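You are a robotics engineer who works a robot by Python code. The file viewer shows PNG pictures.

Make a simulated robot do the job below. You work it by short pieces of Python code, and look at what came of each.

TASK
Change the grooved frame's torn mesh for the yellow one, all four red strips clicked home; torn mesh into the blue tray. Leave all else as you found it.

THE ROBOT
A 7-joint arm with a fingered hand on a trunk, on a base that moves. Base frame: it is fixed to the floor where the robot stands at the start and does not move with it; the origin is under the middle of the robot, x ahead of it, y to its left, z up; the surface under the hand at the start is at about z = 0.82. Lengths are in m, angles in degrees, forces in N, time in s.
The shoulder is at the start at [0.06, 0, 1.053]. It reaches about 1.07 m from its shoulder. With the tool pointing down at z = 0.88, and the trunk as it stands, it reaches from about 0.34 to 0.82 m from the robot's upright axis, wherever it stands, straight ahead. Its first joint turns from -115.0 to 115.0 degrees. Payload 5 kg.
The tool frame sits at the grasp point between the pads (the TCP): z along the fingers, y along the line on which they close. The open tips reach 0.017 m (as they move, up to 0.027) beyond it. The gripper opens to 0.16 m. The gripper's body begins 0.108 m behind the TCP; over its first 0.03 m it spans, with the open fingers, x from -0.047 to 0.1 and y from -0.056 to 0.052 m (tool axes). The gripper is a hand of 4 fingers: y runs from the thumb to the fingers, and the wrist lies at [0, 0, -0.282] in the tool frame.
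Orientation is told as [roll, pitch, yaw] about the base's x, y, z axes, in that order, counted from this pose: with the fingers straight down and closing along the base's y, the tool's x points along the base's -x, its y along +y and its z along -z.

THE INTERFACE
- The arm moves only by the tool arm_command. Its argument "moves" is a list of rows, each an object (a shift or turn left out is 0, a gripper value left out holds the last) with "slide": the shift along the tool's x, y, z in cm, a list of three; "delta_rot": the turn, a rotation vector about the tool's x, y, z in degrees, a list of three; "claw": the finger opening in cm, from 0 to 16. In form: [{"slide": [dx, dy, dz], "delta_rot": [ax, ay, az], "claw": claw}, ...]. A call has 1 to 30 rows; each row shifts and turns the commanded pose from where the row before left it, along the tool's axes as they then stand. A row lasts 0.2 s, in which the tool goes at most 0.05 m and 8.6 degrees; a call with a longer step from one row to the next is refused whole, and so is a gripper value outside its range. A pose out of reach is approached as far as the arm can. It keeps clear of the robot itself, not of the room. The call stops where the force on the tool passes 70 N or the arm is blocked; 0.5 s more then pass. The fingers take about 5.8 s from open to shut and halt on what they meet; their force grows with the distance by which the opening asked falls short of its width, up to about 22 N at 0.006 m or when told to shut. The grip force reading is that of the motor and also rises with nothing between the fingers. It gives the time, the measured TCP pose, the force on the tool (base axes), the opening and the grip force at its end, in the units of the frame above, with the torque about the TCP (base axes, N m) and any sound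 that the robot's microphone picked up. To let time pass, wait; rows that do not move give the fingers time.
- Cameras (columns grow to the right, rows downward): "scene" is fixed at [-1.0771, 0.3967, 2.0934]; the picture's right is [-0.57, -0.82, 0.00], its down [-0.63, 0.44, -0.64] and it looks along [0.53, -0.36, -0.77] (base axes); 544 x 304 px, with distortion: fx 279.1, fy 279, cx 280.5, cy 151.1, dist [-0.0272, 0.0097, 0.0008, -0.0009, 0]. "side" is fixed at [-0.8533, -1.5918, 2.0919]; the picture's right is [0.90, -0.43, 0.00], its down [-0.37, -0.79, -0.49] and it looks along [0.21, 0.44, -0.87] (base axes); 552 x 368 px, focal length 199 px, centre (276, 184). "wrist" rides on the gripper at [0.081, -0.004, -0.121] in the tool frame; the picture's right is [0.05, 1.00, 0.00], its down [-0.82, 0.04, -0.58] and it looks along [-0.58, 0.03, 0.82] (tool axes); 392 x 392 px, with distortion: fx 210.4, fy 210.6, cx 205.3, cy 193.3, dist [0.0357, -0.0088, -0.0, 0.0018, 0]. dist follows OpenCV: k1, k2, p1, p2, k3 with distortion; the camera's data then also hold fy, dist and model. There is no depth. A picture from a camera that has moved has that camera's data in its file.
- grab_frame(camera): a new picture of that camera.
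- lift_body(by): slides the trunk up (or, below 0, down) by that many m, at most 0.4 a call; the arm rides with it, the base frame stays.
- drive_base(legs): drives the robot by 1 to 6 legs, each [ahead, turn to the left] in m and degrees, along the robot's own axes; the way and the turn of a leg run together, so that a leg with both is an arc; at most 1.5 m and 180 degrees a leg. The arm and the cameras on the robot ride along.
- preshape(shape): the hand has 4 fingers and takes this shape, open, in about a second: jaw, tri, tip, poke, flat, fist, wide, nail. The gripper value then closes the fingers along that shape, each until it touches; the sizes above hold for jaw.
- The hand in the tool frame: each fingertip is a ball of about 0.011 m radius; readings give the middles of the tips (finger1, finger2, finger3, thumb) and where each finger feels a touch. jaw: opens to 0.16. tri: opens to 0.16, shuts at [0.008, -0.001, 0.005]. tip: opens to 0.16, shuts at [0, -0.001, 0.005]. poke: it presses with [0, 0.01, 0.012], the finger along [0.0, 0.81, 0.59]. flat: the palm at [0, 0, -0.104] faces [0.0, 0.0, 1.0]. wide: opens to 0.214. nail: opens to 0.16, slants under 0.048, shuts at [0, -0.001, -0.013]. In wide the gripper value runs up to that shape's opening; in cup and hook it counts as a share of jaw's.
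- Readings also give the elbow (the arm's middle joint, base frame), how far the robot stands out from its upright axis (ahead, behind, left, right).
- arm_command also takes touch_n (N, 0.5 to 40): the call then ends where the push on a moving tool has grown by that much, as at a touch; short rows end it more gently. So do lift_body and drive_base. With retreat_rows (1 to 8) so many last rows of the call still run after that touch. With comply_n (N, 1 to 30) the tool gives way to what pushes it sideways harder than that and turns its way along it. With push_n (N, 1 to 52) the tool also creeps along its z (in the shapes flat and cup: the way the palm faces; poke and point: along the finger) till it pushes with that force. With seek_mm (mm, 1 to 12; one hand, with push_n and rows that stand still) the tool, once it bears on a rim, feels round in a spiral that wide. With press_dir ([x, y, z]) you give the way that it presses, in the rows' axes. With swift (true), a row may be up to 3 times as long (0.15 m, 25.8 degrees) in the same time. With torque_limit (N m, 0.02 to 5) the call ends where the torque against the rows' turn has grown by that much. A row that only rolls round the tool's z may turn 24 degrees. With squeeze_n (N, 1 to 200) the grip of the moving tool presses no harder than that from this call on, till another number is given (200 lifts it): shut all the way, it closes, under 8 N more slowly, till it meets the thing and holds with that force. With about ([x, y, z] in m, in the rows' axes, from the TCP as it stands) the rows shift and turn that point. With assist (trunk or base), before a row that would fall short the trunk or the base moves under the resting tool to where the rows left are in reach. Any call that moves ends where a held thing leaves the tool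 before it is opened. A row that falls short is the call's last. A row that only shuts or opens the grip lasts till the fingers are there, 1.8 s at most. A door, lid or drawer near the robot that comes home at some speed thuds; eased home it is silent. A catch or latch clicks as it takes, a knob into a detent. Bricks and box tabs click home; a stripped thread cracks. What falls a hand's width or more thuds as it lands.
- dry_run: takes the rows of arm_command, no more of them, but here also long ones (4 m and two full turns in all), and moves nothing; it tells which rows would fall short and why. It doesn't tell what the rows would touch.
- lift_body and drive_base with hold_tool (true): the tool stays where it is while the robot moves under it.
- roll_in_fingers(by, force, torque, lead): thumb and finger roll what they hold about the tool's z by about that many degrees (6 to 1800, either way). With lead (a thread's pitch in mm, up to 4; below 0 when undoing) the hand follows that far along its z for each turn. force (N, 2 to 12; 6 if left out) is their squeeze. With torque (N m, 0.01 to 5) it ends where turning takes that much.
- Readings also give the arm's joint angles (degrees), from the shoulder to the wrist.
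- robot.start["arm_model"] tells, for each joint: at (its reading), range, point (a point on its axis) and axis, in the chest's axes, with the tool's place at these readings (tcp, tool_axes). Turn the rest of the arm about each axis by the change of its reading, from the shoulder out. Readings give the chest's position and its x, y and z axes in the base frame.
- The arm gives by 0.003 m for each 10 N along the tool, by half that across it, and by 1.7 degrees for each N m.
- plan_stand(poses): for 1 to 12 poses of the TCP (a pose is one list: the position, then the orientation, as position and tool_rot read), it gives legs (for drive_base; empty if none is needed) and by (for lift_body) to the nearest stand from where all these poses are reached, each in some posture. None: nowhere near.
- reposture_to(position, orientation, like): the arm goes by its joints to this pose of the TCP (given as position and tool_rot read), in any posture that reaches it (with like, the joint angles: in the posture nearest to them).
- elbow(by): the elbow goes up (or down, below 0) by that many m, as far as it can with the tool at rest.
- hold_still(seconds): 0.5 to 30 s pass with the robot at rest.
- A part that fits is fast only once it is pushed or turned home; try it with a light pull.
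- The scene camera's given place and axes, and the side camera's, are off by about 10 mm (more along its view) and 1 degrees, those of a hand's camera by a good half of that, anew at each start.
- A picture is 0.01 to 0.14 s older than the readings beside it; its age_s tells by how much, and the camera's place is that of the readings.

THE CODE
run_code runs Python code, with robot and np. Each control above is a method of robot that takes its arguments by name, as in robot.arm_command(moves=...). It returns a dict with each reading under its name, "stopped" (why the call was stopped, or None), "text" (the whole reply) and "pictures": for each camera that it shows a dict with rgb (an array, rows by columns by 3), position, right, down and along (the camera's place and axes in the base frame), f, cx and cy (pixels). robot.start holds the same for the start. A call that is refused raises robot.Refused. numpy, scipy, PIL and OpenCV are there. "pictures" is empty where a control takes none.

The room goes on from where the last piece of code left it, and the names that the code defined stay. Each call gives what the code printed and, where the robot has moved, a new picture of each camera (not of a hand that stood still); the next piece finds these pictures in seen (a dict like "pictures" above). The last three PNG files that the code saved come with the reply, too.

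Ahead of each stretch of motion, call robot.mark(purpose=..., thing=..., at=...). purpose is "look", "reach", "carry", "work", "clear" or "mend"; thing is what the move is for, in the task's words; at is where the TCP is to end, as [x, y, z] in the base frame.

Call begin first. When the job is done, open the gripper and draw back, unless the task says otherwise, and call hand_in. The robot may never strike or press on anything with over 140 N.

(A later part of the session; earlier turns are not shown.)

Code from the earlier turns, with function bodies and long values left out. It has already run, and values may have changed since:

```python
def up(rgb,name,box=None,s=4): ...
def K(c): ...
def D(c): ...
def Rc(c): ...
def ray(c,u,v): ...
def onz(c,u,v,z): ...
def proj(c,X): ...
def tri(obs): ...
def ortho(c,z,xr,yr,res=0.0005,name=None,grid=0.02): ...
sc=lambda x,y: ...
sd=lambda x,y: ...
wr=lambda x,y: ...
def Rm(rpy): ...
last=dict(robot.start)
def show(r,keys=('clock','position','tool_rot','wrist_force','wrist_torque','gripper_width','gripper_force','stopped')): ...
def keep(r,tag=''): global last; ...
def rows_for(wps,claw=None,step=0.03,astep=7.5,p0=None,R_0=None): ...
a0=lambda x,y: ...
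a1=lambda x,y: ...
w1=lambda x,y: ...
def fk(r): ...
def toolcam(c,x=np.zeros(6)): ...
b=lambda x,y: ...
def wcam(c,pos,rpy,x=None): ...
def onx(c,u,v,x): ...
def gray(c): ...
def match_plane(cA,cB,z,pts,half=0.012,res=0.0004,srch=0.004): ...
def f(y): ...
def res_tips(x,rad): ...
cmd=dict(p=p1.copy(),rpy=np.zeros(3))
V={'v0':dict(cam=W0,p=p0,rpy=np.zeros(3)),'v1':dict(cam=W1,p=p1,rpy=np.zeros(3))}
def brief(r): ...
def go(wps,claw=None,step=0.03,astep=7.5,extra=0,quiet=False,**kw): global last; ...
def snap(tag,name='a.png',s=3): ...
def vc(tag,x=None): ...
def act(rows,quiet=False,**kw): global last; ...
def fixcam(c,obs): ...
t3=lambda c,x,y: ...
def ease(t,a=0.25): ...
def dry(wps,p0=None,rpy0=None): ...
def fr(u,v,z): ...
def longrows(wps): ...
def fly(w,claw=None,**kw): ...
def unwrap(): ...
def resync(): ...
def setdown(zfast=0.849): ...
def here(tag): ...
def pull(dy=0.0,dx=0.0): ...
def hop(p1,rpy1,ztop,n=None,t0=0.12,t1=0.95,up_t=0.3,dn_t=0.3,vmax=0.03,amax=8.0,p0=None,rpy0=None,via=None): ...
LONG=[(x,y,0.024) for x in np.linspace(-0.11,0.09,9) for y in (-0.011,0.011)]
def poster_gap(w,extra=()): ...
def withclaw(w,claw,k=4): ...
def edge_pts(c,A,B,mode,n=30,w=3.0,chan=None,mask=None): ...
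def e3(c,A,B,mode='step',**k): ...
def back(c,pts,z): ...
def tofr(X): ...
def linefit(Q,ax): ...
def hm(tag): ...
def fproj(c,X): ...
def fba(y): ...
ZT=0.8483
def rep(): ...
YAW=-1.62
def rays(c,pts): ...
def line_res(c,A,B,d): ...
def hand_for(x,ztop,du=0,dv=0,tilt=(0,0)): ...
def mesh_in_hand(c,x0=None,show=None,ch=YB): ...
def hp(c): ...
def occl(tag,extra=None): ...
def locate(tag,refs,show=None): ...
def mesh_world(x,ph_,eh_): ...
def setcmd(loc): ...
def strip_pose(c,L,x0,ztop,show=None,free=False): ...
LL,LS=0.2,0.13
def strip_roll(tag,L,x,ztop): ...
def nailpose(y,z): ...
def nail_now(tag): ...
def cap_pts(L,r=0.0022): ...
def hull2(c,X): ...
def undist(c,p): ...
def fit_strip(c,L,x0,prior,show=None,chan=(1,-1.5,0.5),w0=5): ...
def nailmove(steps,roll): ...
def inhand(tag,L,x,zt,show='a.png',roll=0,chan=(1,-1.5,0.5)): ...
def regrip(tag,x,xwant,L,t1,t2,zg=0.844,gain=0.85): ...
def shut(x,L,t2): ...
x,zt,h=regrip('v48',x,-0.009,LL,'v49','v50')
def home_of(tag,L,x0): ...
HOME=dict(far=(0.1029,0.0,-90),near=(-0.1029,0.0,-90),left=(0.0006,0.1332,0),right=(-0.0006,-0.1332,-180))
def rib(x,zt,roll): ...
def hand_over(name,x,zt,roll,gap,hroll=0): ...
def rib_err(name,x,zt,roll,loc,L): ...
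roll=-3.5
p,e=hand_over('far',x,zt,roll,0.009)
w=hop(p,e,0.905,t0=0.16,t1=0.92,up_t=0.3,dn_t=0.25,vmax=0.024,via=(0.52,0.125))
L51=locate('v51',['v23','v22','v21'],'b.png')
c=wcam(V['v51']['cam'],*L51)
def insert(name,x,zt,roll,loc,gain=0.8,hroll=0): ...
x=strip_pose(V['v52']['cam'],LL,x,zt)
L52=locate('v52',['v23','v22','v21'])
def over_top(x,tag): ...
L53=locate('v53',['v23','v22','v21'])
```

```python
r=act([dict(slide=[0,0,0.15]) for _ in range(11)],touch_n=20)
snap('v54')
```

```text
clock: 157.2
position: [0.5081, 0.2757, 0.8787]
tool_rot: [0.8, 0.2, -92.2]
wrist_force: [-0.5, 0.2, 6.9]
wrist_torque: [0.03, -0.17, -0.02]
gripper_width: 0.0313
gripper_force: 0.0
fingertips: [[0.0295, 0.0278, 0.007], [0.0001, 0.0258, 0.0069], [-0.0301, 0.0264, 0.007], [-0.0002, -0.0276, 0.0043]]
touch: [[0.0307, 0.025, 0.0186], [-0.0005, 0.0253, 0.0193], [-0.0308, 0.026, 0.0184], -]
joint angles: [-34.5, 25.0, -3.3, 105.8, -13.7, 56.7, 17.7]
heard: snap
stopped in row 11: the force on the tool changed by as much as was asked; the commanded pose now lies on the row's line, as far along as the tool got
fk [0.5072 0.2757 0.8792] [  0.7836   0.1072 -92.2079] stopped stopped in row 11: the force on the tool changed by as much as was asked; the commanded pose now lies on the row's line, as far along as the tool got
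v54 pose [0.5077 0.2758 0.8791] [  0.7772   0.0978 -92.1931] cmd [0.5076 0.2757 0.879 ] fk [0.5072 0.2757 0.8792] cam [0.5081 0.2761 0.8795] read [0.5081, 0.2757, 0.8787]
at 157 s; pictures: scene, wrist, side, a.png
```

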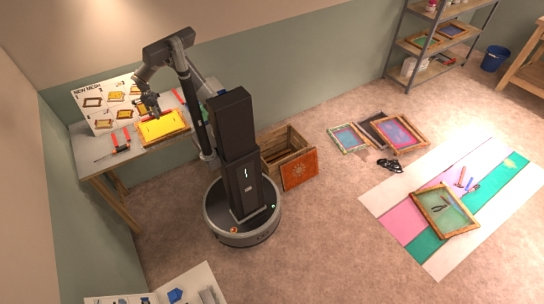

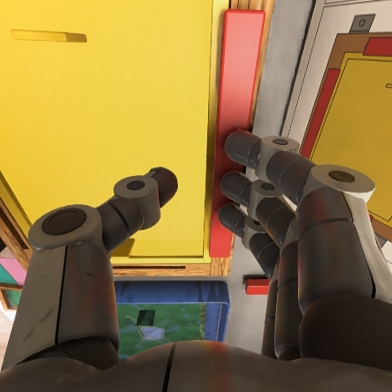

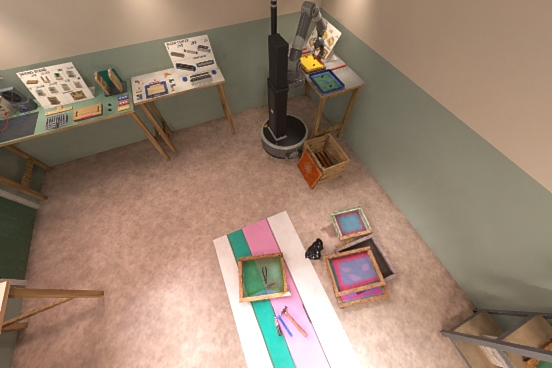

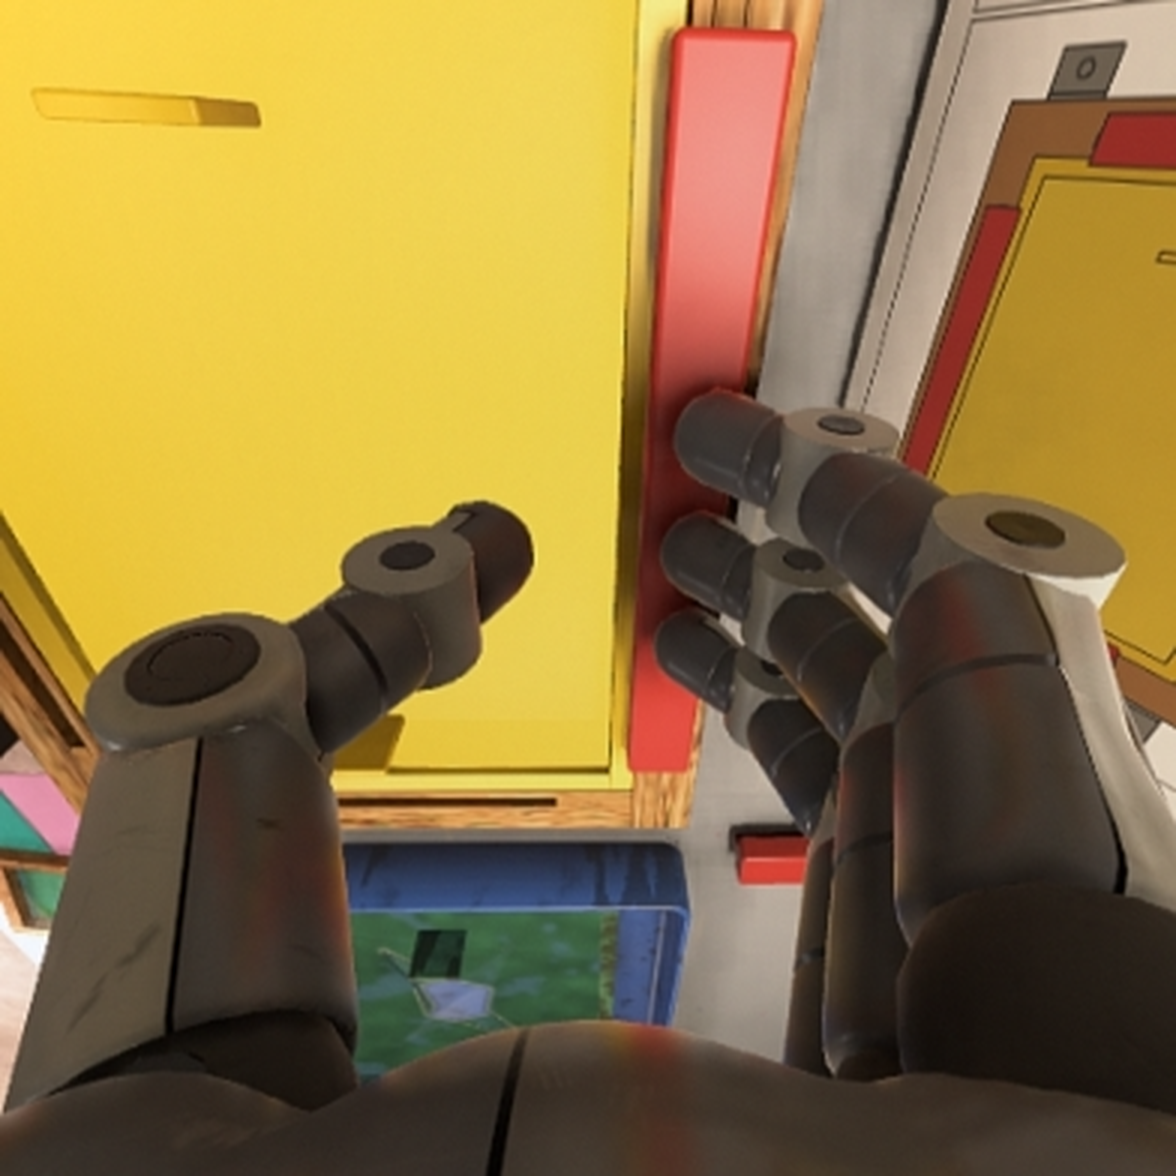

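```python
cmd['p']=np.array([0.5072,0.2745,0.876]);cmd['rpy']=np.array([0.2,0.1,-92.25])
robot.mark(purpose='reach',thing='near long red strip',at=[0.6617,0.0763,0.844])
w=hop((0.6619,0.0768,0.870),(0,0,0.45),0.91,t0=0.1,t1=0.92,up_t=0.28,dn_t=0.3,vmax=0.03,via=(0.52,0.12))
print(poster_gap(w));dry(w)
assert poster_gap(w)>0.015
r=fly(withclaw(w,3.2,1))
C55=snap('v55',None)
x=strip_pose(V['v55']['cam'],LL,(-0.009,0,0),V['v55']['p'][2]-0.840,'a.png')
```

```text
0.0501
16 every row is in reach
fingertips at the last pose, as now bent (base frame): [[0.631, 0.103, 0.864], [0.661, 0.102, 0.864], [0.691, 0.102, 0.864], [0.661, 0.048, 0.867]]
clock: 160.9
position: [0.6611, 0.0769, 0.8719]
tool_rot: [-0.3, 0.5, 0.2]
wrist_force: [-0.1, 0.5, 0.0]
wrist_torque: [-0.01, 0.0, 0.0]
gripper_width: 0.033
gripper_force: 0.0
fingertips: [[0.0305, 0.027, 0.0068], [0.0, 0.0271, 0.0076], [-0.0293, 0.0275, 0.0059], [-0.0002, -0.0297, 0.0042]]
joint angles: [-0.8, 36.7, 9.2, 87.9, -24.8, 66.3, -96.4]
fk [0.6602 0.0765 0.871 ] [-0.1789  0.5667  0.2759] stopped None
v55 pose [0.6608 0.0764 0.8716] [-0.2334  0.5085  0.232 ] cmd [0.6619 0.0768 0.87  ] fk [0.6602 0.0765 0.871 ] cam [0.6619 0.0757 0.8725] read [0.6611, 0.0769, 0.8719]
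strip in tool: x -11.03 y 0.48 mm yaw -0.27  y at tcp 0.43 [0.05, 0.05, -0.01, -0.02, -0.1, -0.04, 0.66, -0.17, -0.2]
at 161 s; pictures: scene, wrist, side, a.png
```

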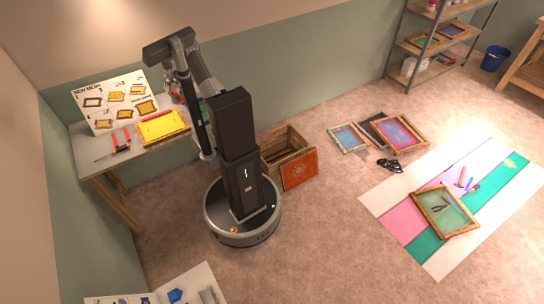

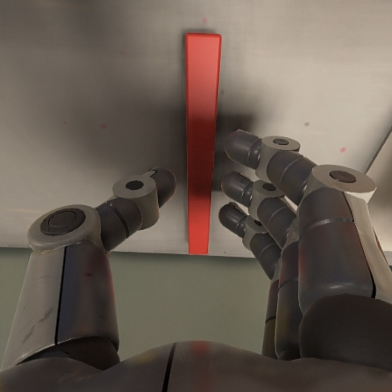

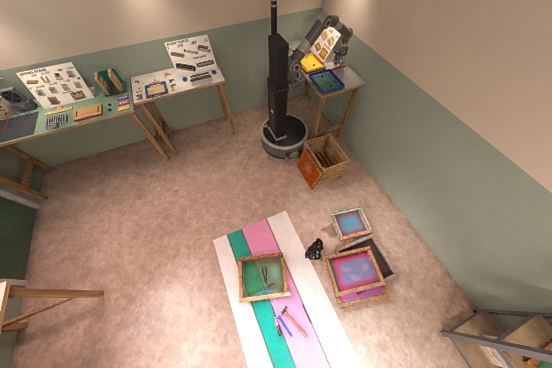

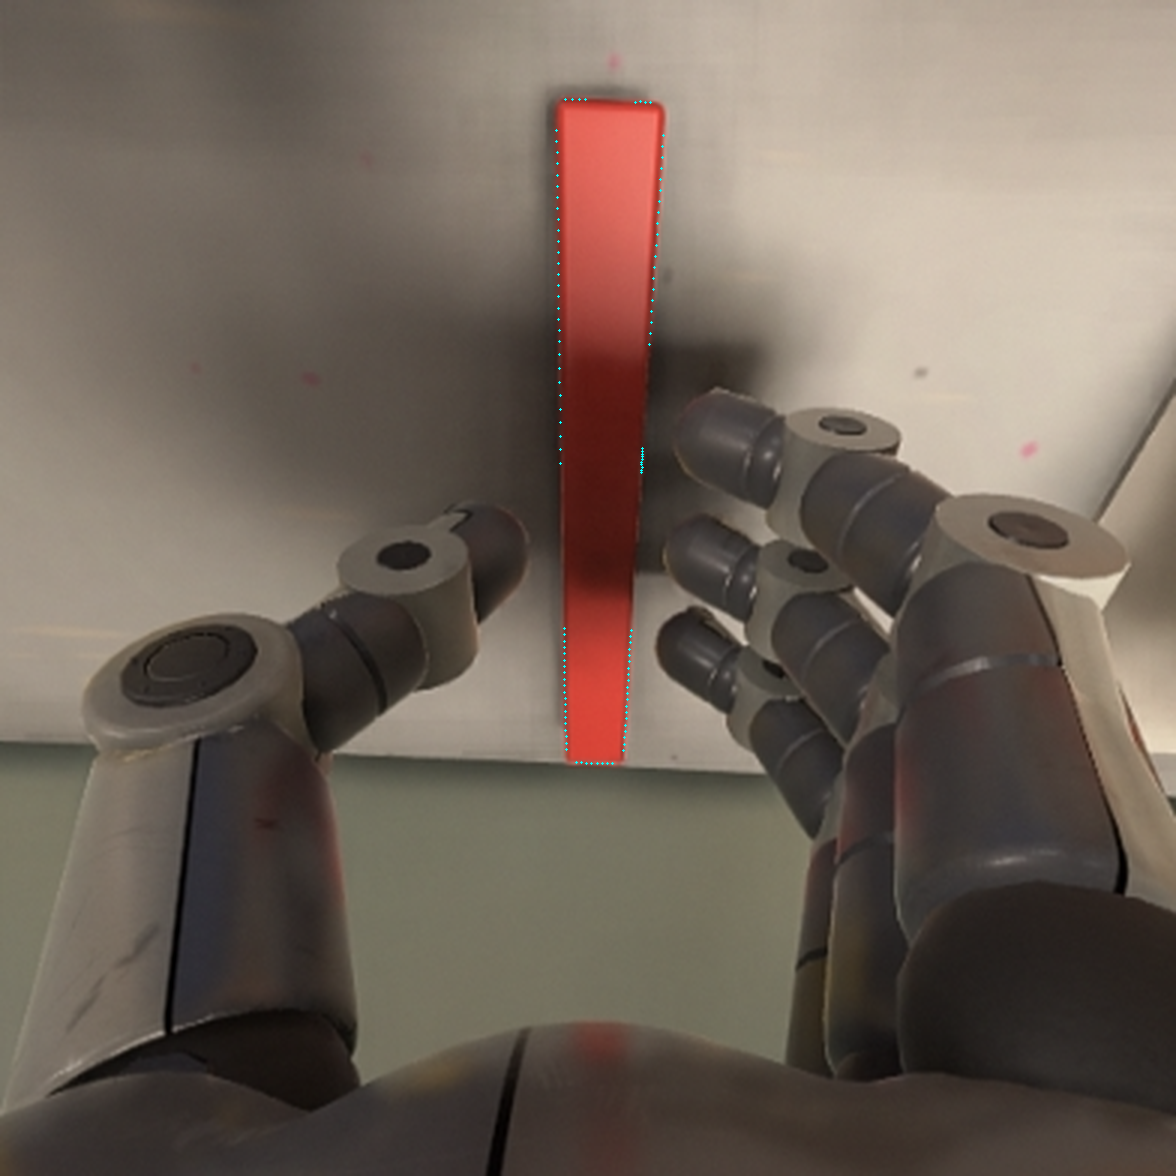

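```python
def regrip(tag,x,xwant,L,t1,t2,zg=0.844,gain=0.85):
    v=V[tag];setcmd((v['p'],v['rpy']));R=Rm(v['rpy']);e=cmd['rpy'].copy();e[2]-=np.degrees(x[2])*0.7;e[:2]*=0.2
    d=R@np.array([x[0]-xwant,x[1]-x[0]*x[2]+0.0004,v['p'][2]-0.84])*gain;p=cmd['p']+d
    r=go([((p[0],p[1],cmd['p'][2]-0.008),e,None,0.005),((p[0],p[1],zg+0.002),e,None,0.005),((p[0],p[1],zg),e,None,0.002)],quiet=True)
    snap(t1,None);x=strip_pose(V[t1]['cam'],L,(xwant,0,0),V[t1]['p'][2]-0.840,'a.png')
    assert abs(x[1]-x[0]*x[2]+0.0005)<0.0007 and -0.002<V[t1]['p'][2]-zg<0.0008,'off centre'
    return shut(x,L,t2)
x,zt,h=regrip('v55',x,-0.010,LL,'v56','v57')
```

```text
v56 pose [0.6618 0.0763 0.8435] [-0.0731 -0.202   0.1879] cmd [0.6615 0.077  0.844 ] fk [0.6613 0.0762 0.8431] cam [0.663  0.0769 0.8441] read [0.6618, 0.0759, 0.8439]
strip in tool: x -9.61 y 0.52 mm yaw -0.30  y at tcp 0.47 [0.07, 0.15, 0.03, -0.07, -0.0, -0.35, 0.05, -0.01, -0.02]
Traceback (most recent call last):
  File "code67", line 9, in <module>
    x,zt,h=regrip('v55',x,-0.010,LL,'v56','v57')
           ~~~~~~^^^^^^^^^^^^^^^^^^^^^^^^^^^^^^^
  File "code67", line 7, in regrip
    assert abs(x[1]-x[0]*x[2]+0.0005)<0.0007 and -0.002<V[t1]['p'][2]-zg<0.0008,'off centre'
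           ^^^^^^^^^^^^^^^^^^^^^^^^^^^^^^^^^^^^^^^^^^^^^^^^^^^^^^^^^^^^^^^^^^^^
AssertionError: off centre
at 163 s; pictures: scene, wrist, side, a.png
```

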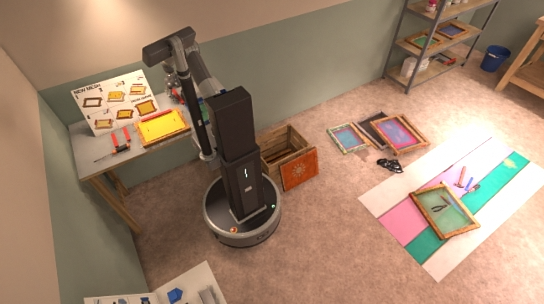

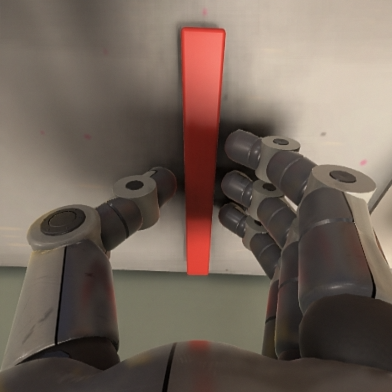

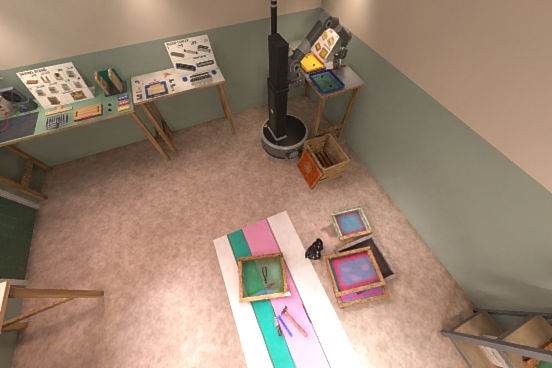

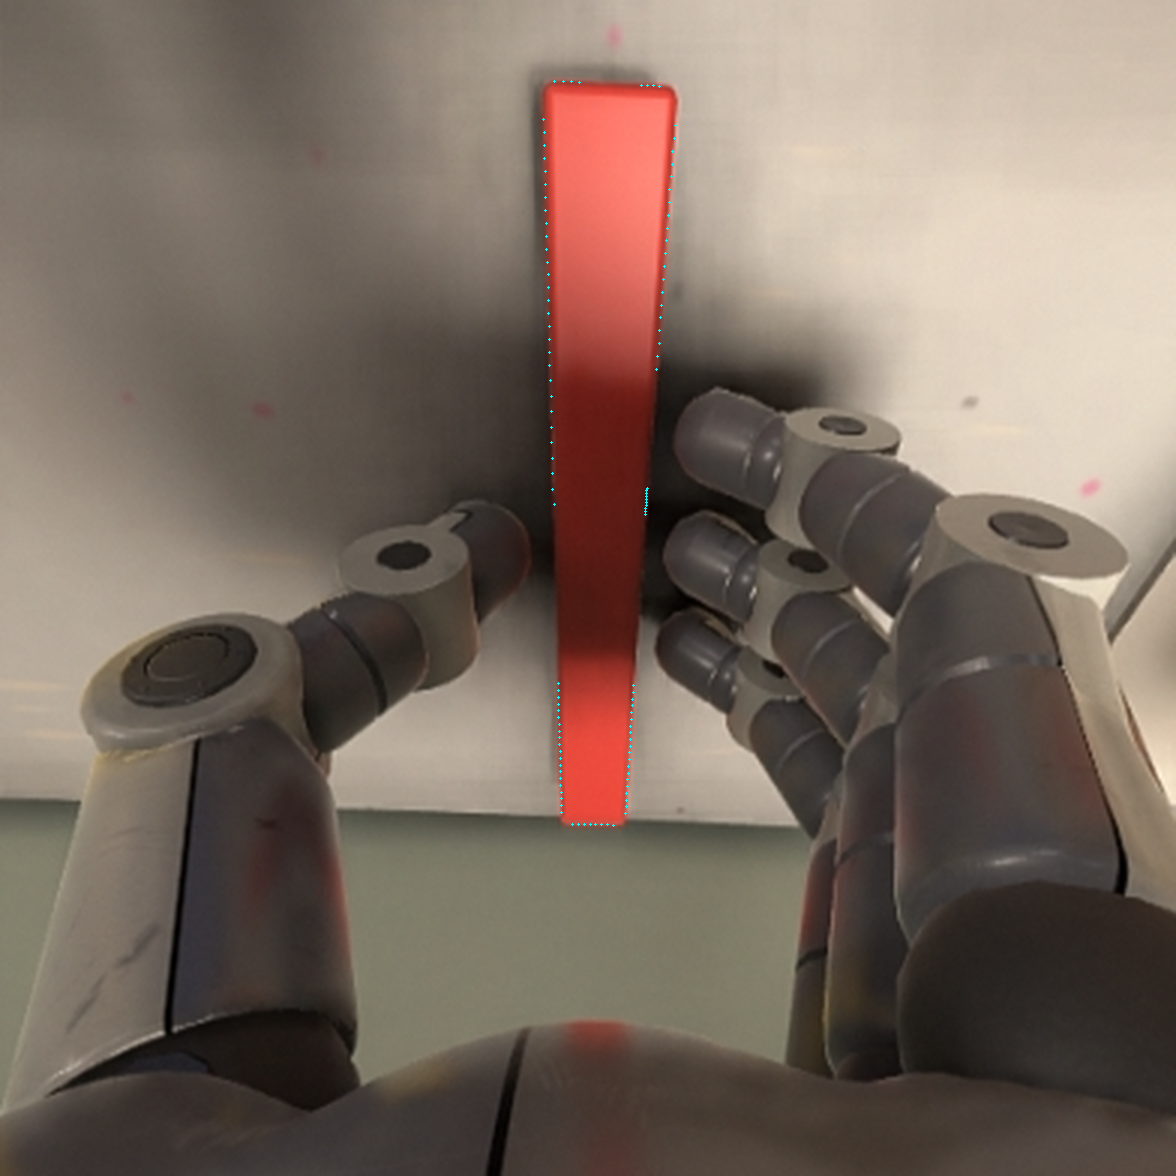

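```python
x=np.array([-0.00961,0.0005,np.radians(-0.3)])
x,zt,h=shut(x,LL,'v57')
assert 0.0165<last['gripper_width']<0.021 and abs(h[3])<6
roll=h[3]+0.5
p,e=hand_over('near',x,zt,roll,0.009);print(p,e)
robot.mark(purpose='carry',thing='near long red strip',at=[float(p[0]),float(p[1]),0.867])
setcmd((V['v57']['p'],V['v57']['rpy']))
w=hop(p,e,0.92,t0=0.11,t1=0.9,up_t=0.24,dn_t=0.2,vmax=0.032,via=(0.46,0.14))
print(poster_gap(w,LONG),[a[0].round(3).tolist() for a in w]);dry(w)
assert poster_gap(w,LONG)>0.02
r=fly(w,extra=1)
snap('v58',None);x=strip_pose(V['v58']['cam'],LL,x,zt);h=inhand('v58',LL,x,zt,roll=roll,chan=(1,-1.6,0.6))
L58=locate('v58',['v17','v16','v15'],'b.png')
rib_err('near',x,zt,roll,L58,LL)
```

```text
clock: 164.2
position: [0.6618, 0.076, 0.8436]
tool_rot: [-0.1, -0.2, 0.2]
wrist_force: [0.1, -1.1, 0.5]
mean force: [0.14, 0.31, 0.08]
wrist_torque: [0.0, 0.03, 0.0]
gripper_width: 0.0183
gripper_force: 21.6
fingertips: [[0.0304, 0.0182, 0.0065], [-0.0002, 0.0181, 0.006], [-0.0304, 0.0177, 0.0056], [-0.0001, -0.0208, 0.0029]]
touch: [[0.0304, 0.0099, 0.0051], [0.0001, 0.0103, 0.0054], [-0.0302, 0.01, 0.0066], [-0.0004, -0.012, 0.0036]]
joint angles: [-0.7, 38.5, 9.2, 89.4, -23.9, 61.5, -94.4]
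fk [0.6613 0.0762 0.8431] [-0.0776 -0.1354  0.2099] stopped None
v57 pose [0.6619 0.0764 0.8434] [-0.0739 -0.1924  0.1905] cmd [0.6615 0.077  0.844 ] fk [0.6613 0.0762 0.8431] cam [0.6631 0.077  0.8439] read [0.6618, 0.076, 0.8436]
strip in tool: x -9.53 y -0.70 mm yaw -0.23  y at tcp -0.74 [-0.07, 0.09, 0.23, 0.03, -0.25, -0.32, 0.63, -0.1, -0.18]
strip [ 0.0095  0.     -0.0222] [2.26 0.08 0.24] n 140 rms 0.08
[0.3251 0.2889 0.8807] [  0.       0.     -91.8549]
0.0689 [[0.662, 0.076, 0.866], [0.662, 0.076, 0.886], [0.661, 0.077, 0.903], [0.653, 0.079, 0.915], [0.638, 0.084, 0.92], [0.617, 0.092, 0.92], [0.59, 0.103, 0.92], [0.561, 0.115, 0.92], [0.533, 0.129, 0.92], [0.506, 0.144, 0.92], [0.48, 0.16, 0.92], [0.454, 0.176, 0.92], [0.429, 0.194, 0.92], [0.405, 0.213, 0.92], [0.382, 0.232, 0.92], [0.361, 0.252, 0.92], [0.344, 0.269, 0.92], [0.333, 0.28, 0.919], [0.327, 0.287, 0.912], [0.325, 0.289, 0.897], [0.325, 0.289, 0.885], [0.325, 0.289, 0.881]]
22 every row is in reach
fingertips at the last pose, as now bent (base frame): [[0.343, 0.317, 0.875], [0.342, 0.287, 0.875], [0.342, 0.257, 0.875], [0.303, 0.288, 0.878]]
clock: 169.2
position: [0.3251, 0.2871, 0.8794]
tool_rot: [-0.2, 0.3, -91.5]
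wrist_force: [-1.2, -0.3, -0.7]
wrist_torque: [-0.02, 0.0, -0.01]
gripper_width: 0.0179
gripper_force: 22.2
fingertips: [[0.0304, 0.0182, 0.0065], [-0.0002, 0.0181, 0.006], [-0.0304, 0.0177, 0.0056], [0.0, -0.0207, 0.004]]
touch: [[0.0298, 0.0099, 0.0057], [-0.0001, 0.0096, 0.0062], [-0.0294, 0.0093, 0.0059], [0.0004, -0.0119, 0.0041]]
joint angles: [-34.2, 9.1, 13.6, 129.5, -15.3, 48.3, 38.5]
fk [0.3241 0.287  0.8804] [ -0.1621   0.3767 -91.5188] stopped None
v58 pose [0.3241 0.2871 0.8802] [ -0.1906   0.3404 -91.5261] cmd [0.3251 0.2889 0.8807] fk [0.3241 0.287  0.8804] cam [0.3231 0.2873 0.8806] read [0.3251, 0.2871, 0.8794]
strip in tool: x -9.53 y -0.60 mm yaw -0.24  y at tcp -0.64 [-0.09, 0.1, 0.12, -0.1, -0.14, 0.09, 0.31, -0.04, -0.13]
strip [ 0.0094 -0.0001 -0.0226] [1.6  0.15 0.25] n 139 rms 0.08
locate v58 7394 corr 0.90 d [ 0.2523 -0.2037  0.2378] [ 0.0012 -0.0092 -0.0078] -> [0.3244 0.2869 0.8804] [ -0.1893   0.3312 -91.5339]
rib off (u,v) mm [-0.5969 -1.9123] yaw 0.33 (ends 0.57 mm) rib bottom above frame 8.7
at 169 s; pictures: scene, wrist, side, a.png, b.png
```

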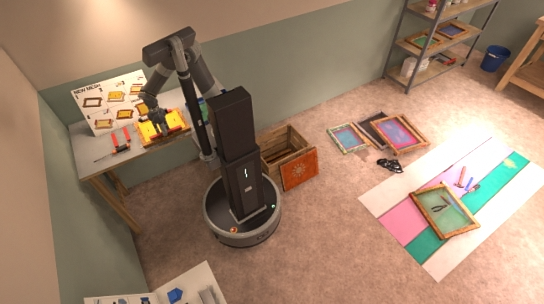

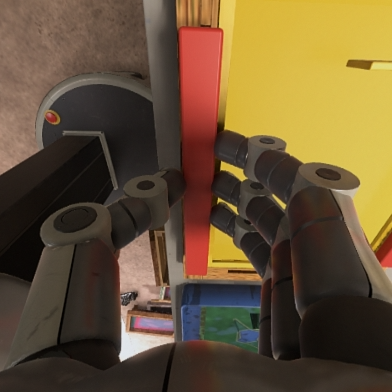

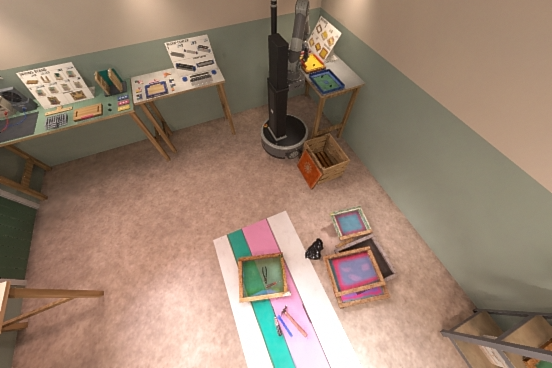

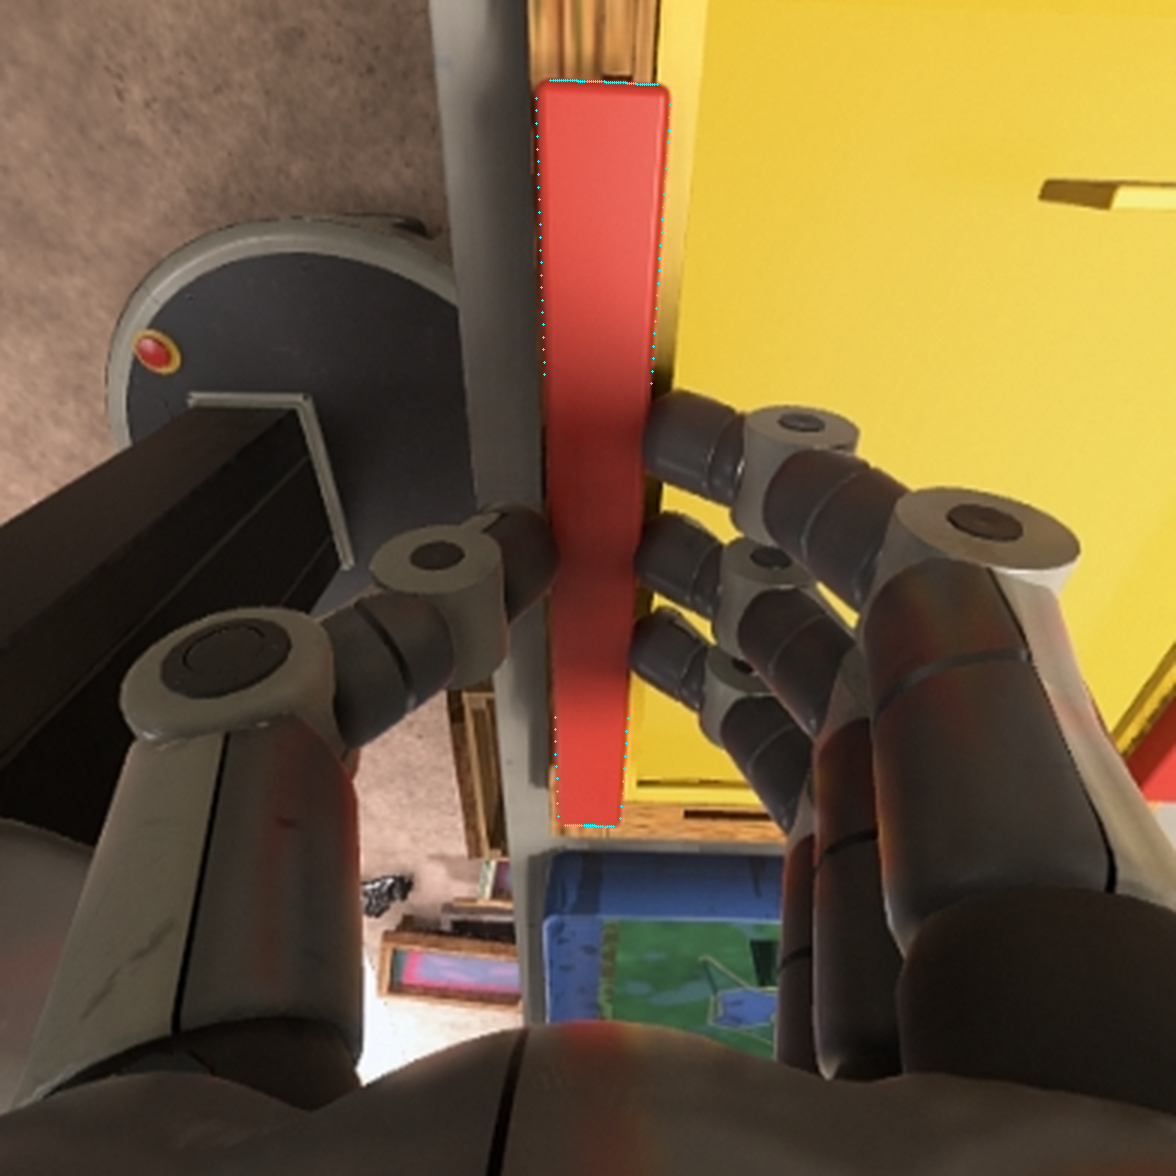

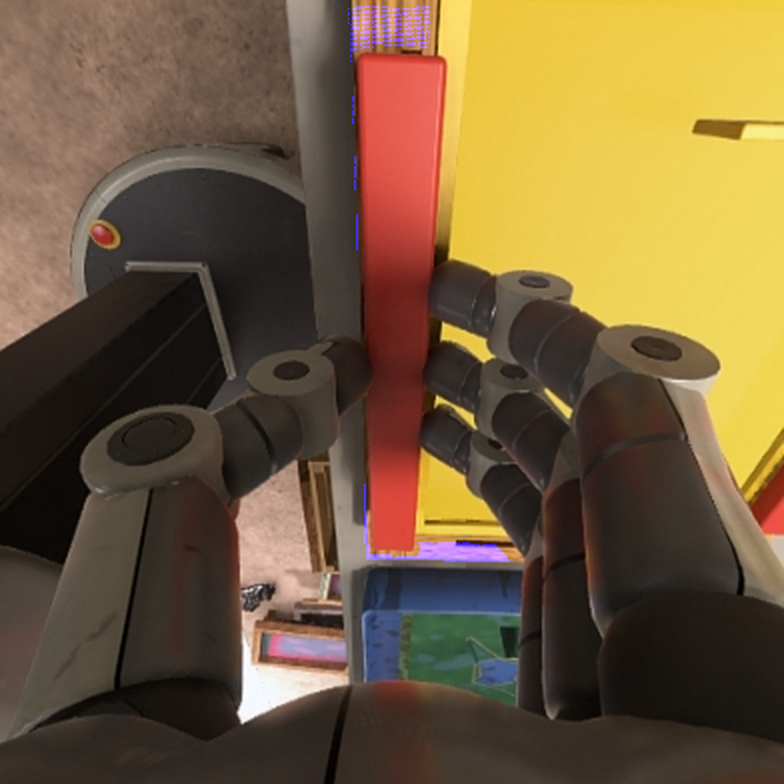

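```python
roll=2.1
def closer(name,x,zt,roll,loc,gap,gain):
    setcmd(loc);p,e=hand_over(name,x,zt,roll,gap)
    p[:2]=cmd['p'][:2]+gain*(p[:2]-cmd['p'][:2]);e=cmd['rpy']+np.array([0,0,gain])*(e-cmd['rpy'])
    return go([(p,e,None,0.002)],extra=1,quiet=True)
closer('near',x,zt,roll,L58,0.0032,0.65)
snap('v59',None);x=strip_pose(V['v59']['cam'],LL,x,zt);h=inhand('v59',LL,x,zt,None,roll=roll,chan=(1,-1.6,0.6))
L59=locate('v59',['v17','v16','v15'])
rib_err('near',x,zt,roll,L59,LL)
```

```text
v59 pose [0.325  0.2893 0.8757] [ -0.1974   0.314  -91.4881] cmd [0.3249 0.2882 0.8749] fk [0.3248 0.2892 0.8755] cam [0.3255 0.29   0.8767] read [0.3251, 0.2889, 0.8751]
strip in tool: x -9.52 y -0.58 mm yaw -0.24  y at tcp -0.62 [-0.09, 0.09, 0.1, -0.1, -0.03, 0.03, 0.28, -0.04, -0.12]
strip [ 0.0095  0.0001 -0.0226] [2.15 0.09 0.25] n 138 rms 0.09
locate v59 9469 corr 0.80 d [ 0.0615 -0.4538  0.1128] [ 0.0028 -0.0095 -0.0265] -> [0.3251 0.2889 0.8758] [ -0.1946   0.3046 -91.5147]
rib off (u,v) mm [-0.0842  0.066 ] yaw 0.35 (ends 0.61 mm) rib bottom above frame 4.1
at 170 s; pictures: scene, wrist, side
```

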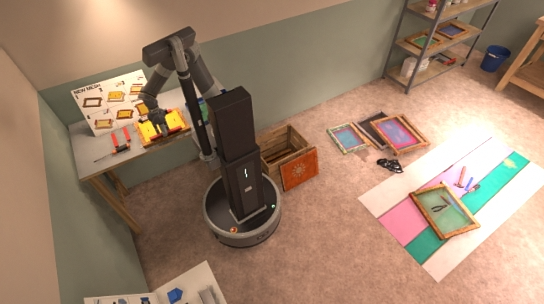

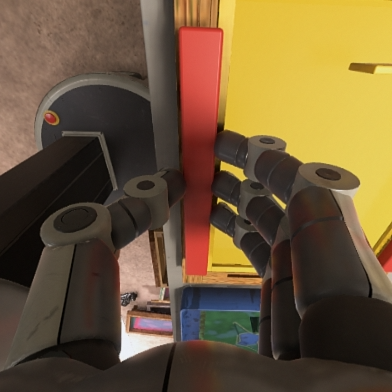

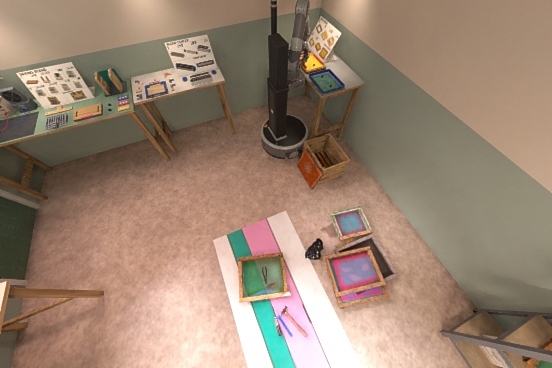

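```python
r=insert('near',x,zt,roll,L59,gain=1.0)
snap('v60',None);x=strip_pose(V['v60']['cam'],LL,x,zt);h=inhand('v60',LL,x,zt,roll=roll,chan=(1,-1.6,0.6))
L60=locate('v60',['v17','v16','v15'])
rib_err('near',x,zt,roll,L60,LL)
```

```text
clock: 173.1
position: [0.3249, 0.2888, 0.8667]
tool_rot: [-0.1, 0.3, -92.0]
wrist_force: [0.7, 0.4, 0.8]
wrist_torque: [-0.01, -0.07, -0.01]
gripper_width: 0.0179
gripper_force: 21.8
fingertips: [[0.0304, 0.0182, 0.0065], [-0.0002, 0.0181, 0.006], [-0.0304, 0.0177, 0.0056], [0.0, -0.0207, 0.004]]
touch: [[0.0297, 0.0101, 0.0062], [-0.0015, 0.0107, 0.0079], [-0.0295, 0.0098, 0.0063], [0.001, -0.0115, 0.0039]]
joint angles: [-34.6, 11.0, 13.4, 129.7, -15.4, 45.9, 40.5]
stopped in row 12: the force on the tool changed by as much as was asked; the commanded pose now lies on the row's line, as far along as the tool got
fk [0.3252 0.2891 0.8668] [ -0.1494   0.3608 -92.0452] stopped stopped in row 12: the force on the tool changed by as much as was asked; the commanded pose now lies on the row's line, as far along as the tool got
v60 pose [0.3251 0.2889 0.8669] [ -0.1219   0.3016 -91.9423] cmd [0.3251 0.289  0.8668] fk [0.3252 0.2891 0.8668] cam [0.3253 0.2887 0.8675] read [0.3249, 0.2888, 0.8667]
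strip in tool: x -9.54 y -0.60 mm yaw -0.32  y at tcp -0.65 [-0.07, 0.09, 0.08, -0.11, -0.11, 0.12, 0.44, -0.07, -0.16]
strip [ 0.0095  0.     -0.0226] [2.15 0.01 0.32] n 138 rms 0.09
locate v60 11057 corr 0.76 d [ 0.1593 -0.1968 -0.1128] [ 0.0013 -0.0049 -0.043 ] -> [0.3253 0.2887 0.8668] [ -0.1206   0.2967 -91.9853]
rib off (u,v) mm [ 0.0379 -0.1172] yaw -0.05 (ends -0.08 mm) rib bottom above frame -4.9
at 173 s; pictures: scene, wrist, side, a.png
```

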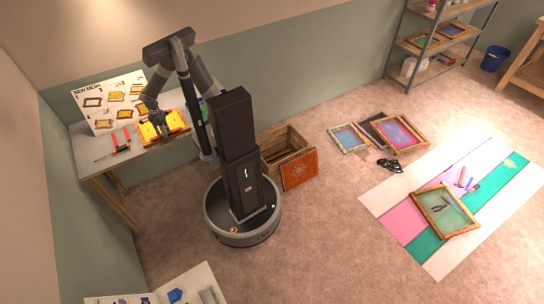

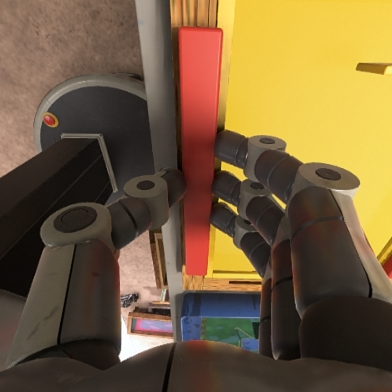

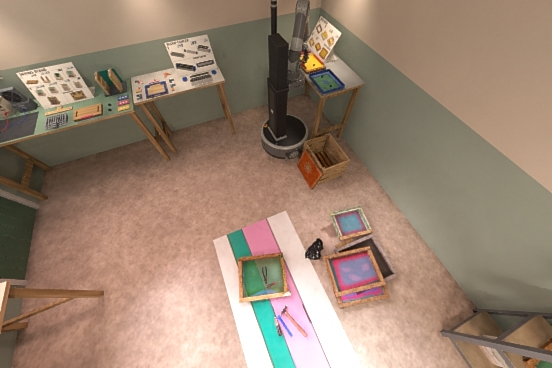

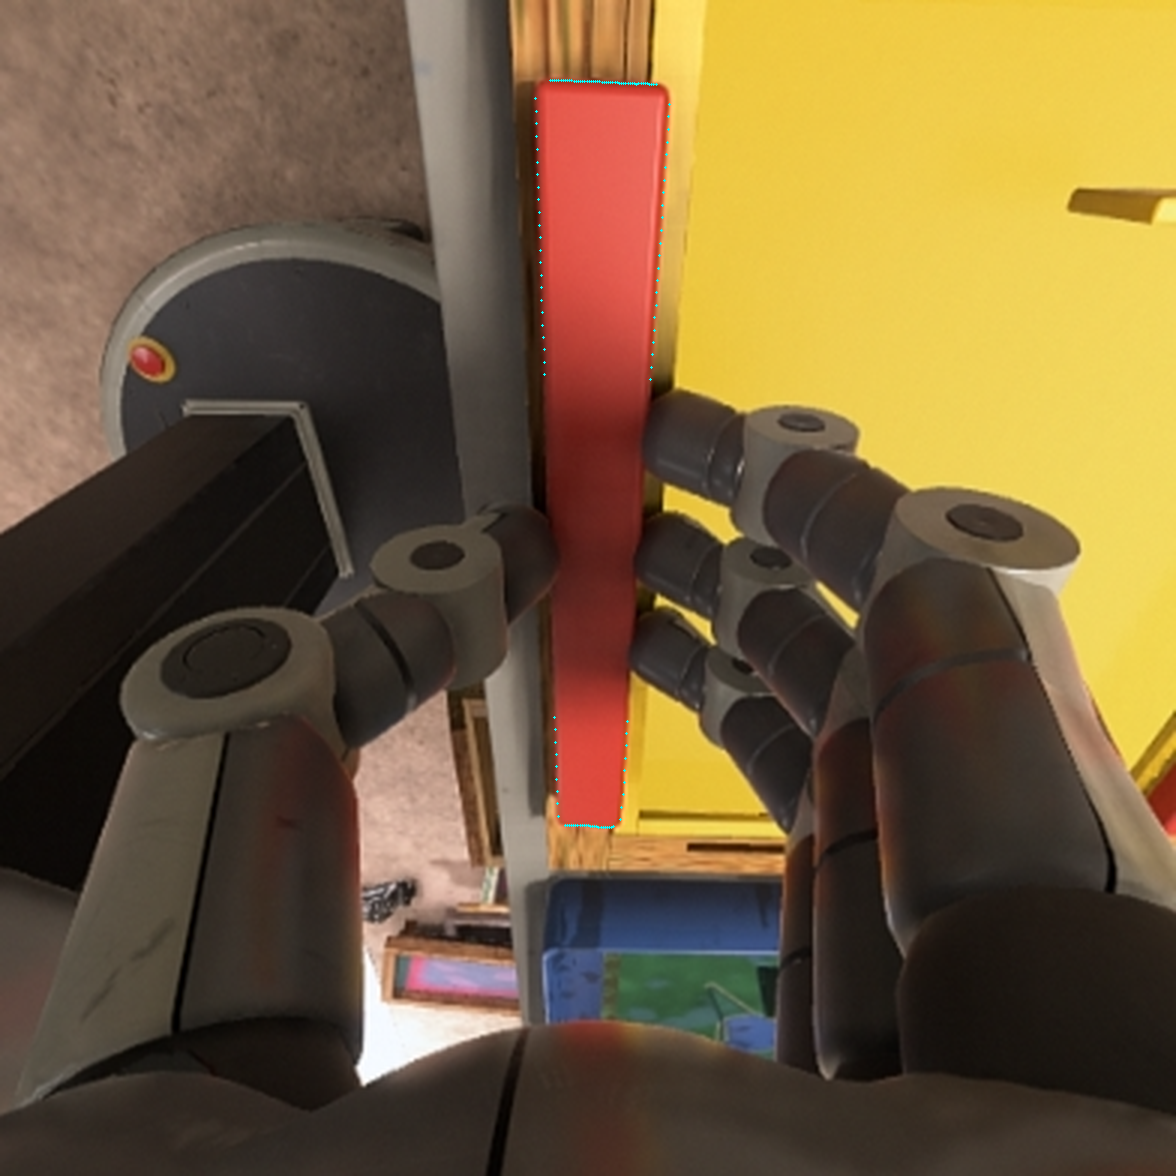

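```python
setcmd(L60)
t=robot.dry_run(moves=[dict(slide=[0,0,-2]),dict(slide=[-0.95,-2.5,0]),dict(slide=[0,0,1.8])])['text'];print(t)
assert t.startswith('every row')
robot.mark(purpose='work',thing='near long red strip',at=[0.300,0.280,0.878])
over_top(x,'v61')
L61=locate('v61',['v17','v16','v15'])
xs=fit_strip(wcam(V['v61']['cam'],*L61),LL,(0.3249,0.2794,0.8415,0,0,YAW-90),[0.0005,0.0005,0.01,5,2,0.3],'b.png',chan=(1,-1.6,0.6))
assert xs[2]<0.8445 and abs(xs[3])<5
r=act([dict(slide=[0,0,0.15]) for _ in range(12)],touch_n=20)
snap('v62')
```

```text
every row is in reach
fingertips at the last pose, as now bent (base frame): [[0.319, 0.309, 0.863], [0.318, 0.28, 0.863], [0.317, 0.25, 0.863], [0.279, 0.281, 0.865]]
clock: 175.9
position: [0.3006, 0.2797, 0.8841]
tool_rot: [-0.1, 0.3, -92.0]
wrist_force: [0.0, -0.4, 0.7]
wrist_torque: [0.01, -0.01, -0.03]
gripper_width: 0.0293
gripper_force: 0.0
fingertips: [[0.0301, 0.026, 0.0061], [0.0, 0.026, 0.0058], [-0.03, 0.026, 0.0061], [0.0004, -0.027, 0.0036]]
joint angles: [-35.1, 6.0, 14.5, 132.6, -14.3, 48.2, 40.2]
fk [0.3005 0.2808 0.8849] [ -0.1796   0.3878 -92.0258] stopped None
v61 pose [0.3007 0.2805 0.8846] [ -0.1776   0.3197 -92.0026] cmd [0.3001 0.28   0.8848] fk [0.3005 0.2808 0.8849] cam [0.3011 0.2807 0.8844] read [0.3006, 0.2797, 0.8841]
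locate v61 8005 corr 0.76 d [ 0.0693 -0.1804  0.2752] [ 0.0033 -0.008  -0.0466] -> [0.3007 0.2803 0.8848] [ -0.1743   0.3117 -92.0492]
strip [0.3253 0.2796 0.8399] [  0.63  -1.38 -91.85] n 135 rms 0.13
clock: 178.6
position: [0.3013, 0.2816, 0.8793]
tool_rot: [0.6, 0.0, -92.1]
wrist_force: [1.0, 0.7, 5.6]
wrist_torque: [-0.13, -0.15, 0.02]
gripper_width: 0.0287
gripper_force: 0.1
fingertips: [[0.0291, 0.0255, 0.0074], [0.0002, 0.0274, 0.0067], [-0.0304, 0.0264, 0.0069], [0.0004, -0.027, 0.0036]]
touch: [[0.0326, 0.0247, 0.0192], -, [-0.0283, 0.0244, 0.0184], -]
joint angles: [-35.8, 6.7, 14.5, 132.8, -15.6, 47.0, 42.6]
heard: snap
stopped in row 11: the force on the tool changed by as much as was asked; the commanded pose now lies on the row's line, as far along as the tool got
fk [0.3011 0.2817 0.8795] [  0.612   -0.0079 -92.1334] stopped stopped in row 11: the force on the tool changed by as much as was asked; the commanded pose now lies on the row's line, as far along as the tool got
v62 pose [0.3015 0.2818 0.8795] [  0.5828  -0.0298 -92.1105] cmd [0.3012 0.2817 0.8794] fk [0.3011 0.2817 0.8795] cam [0.3024 0.2822 0.8798] read [0.3013, 0.2816, 0.8793]
at 179 s; pictures: scene, wrist, side, b.png, a.png
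```

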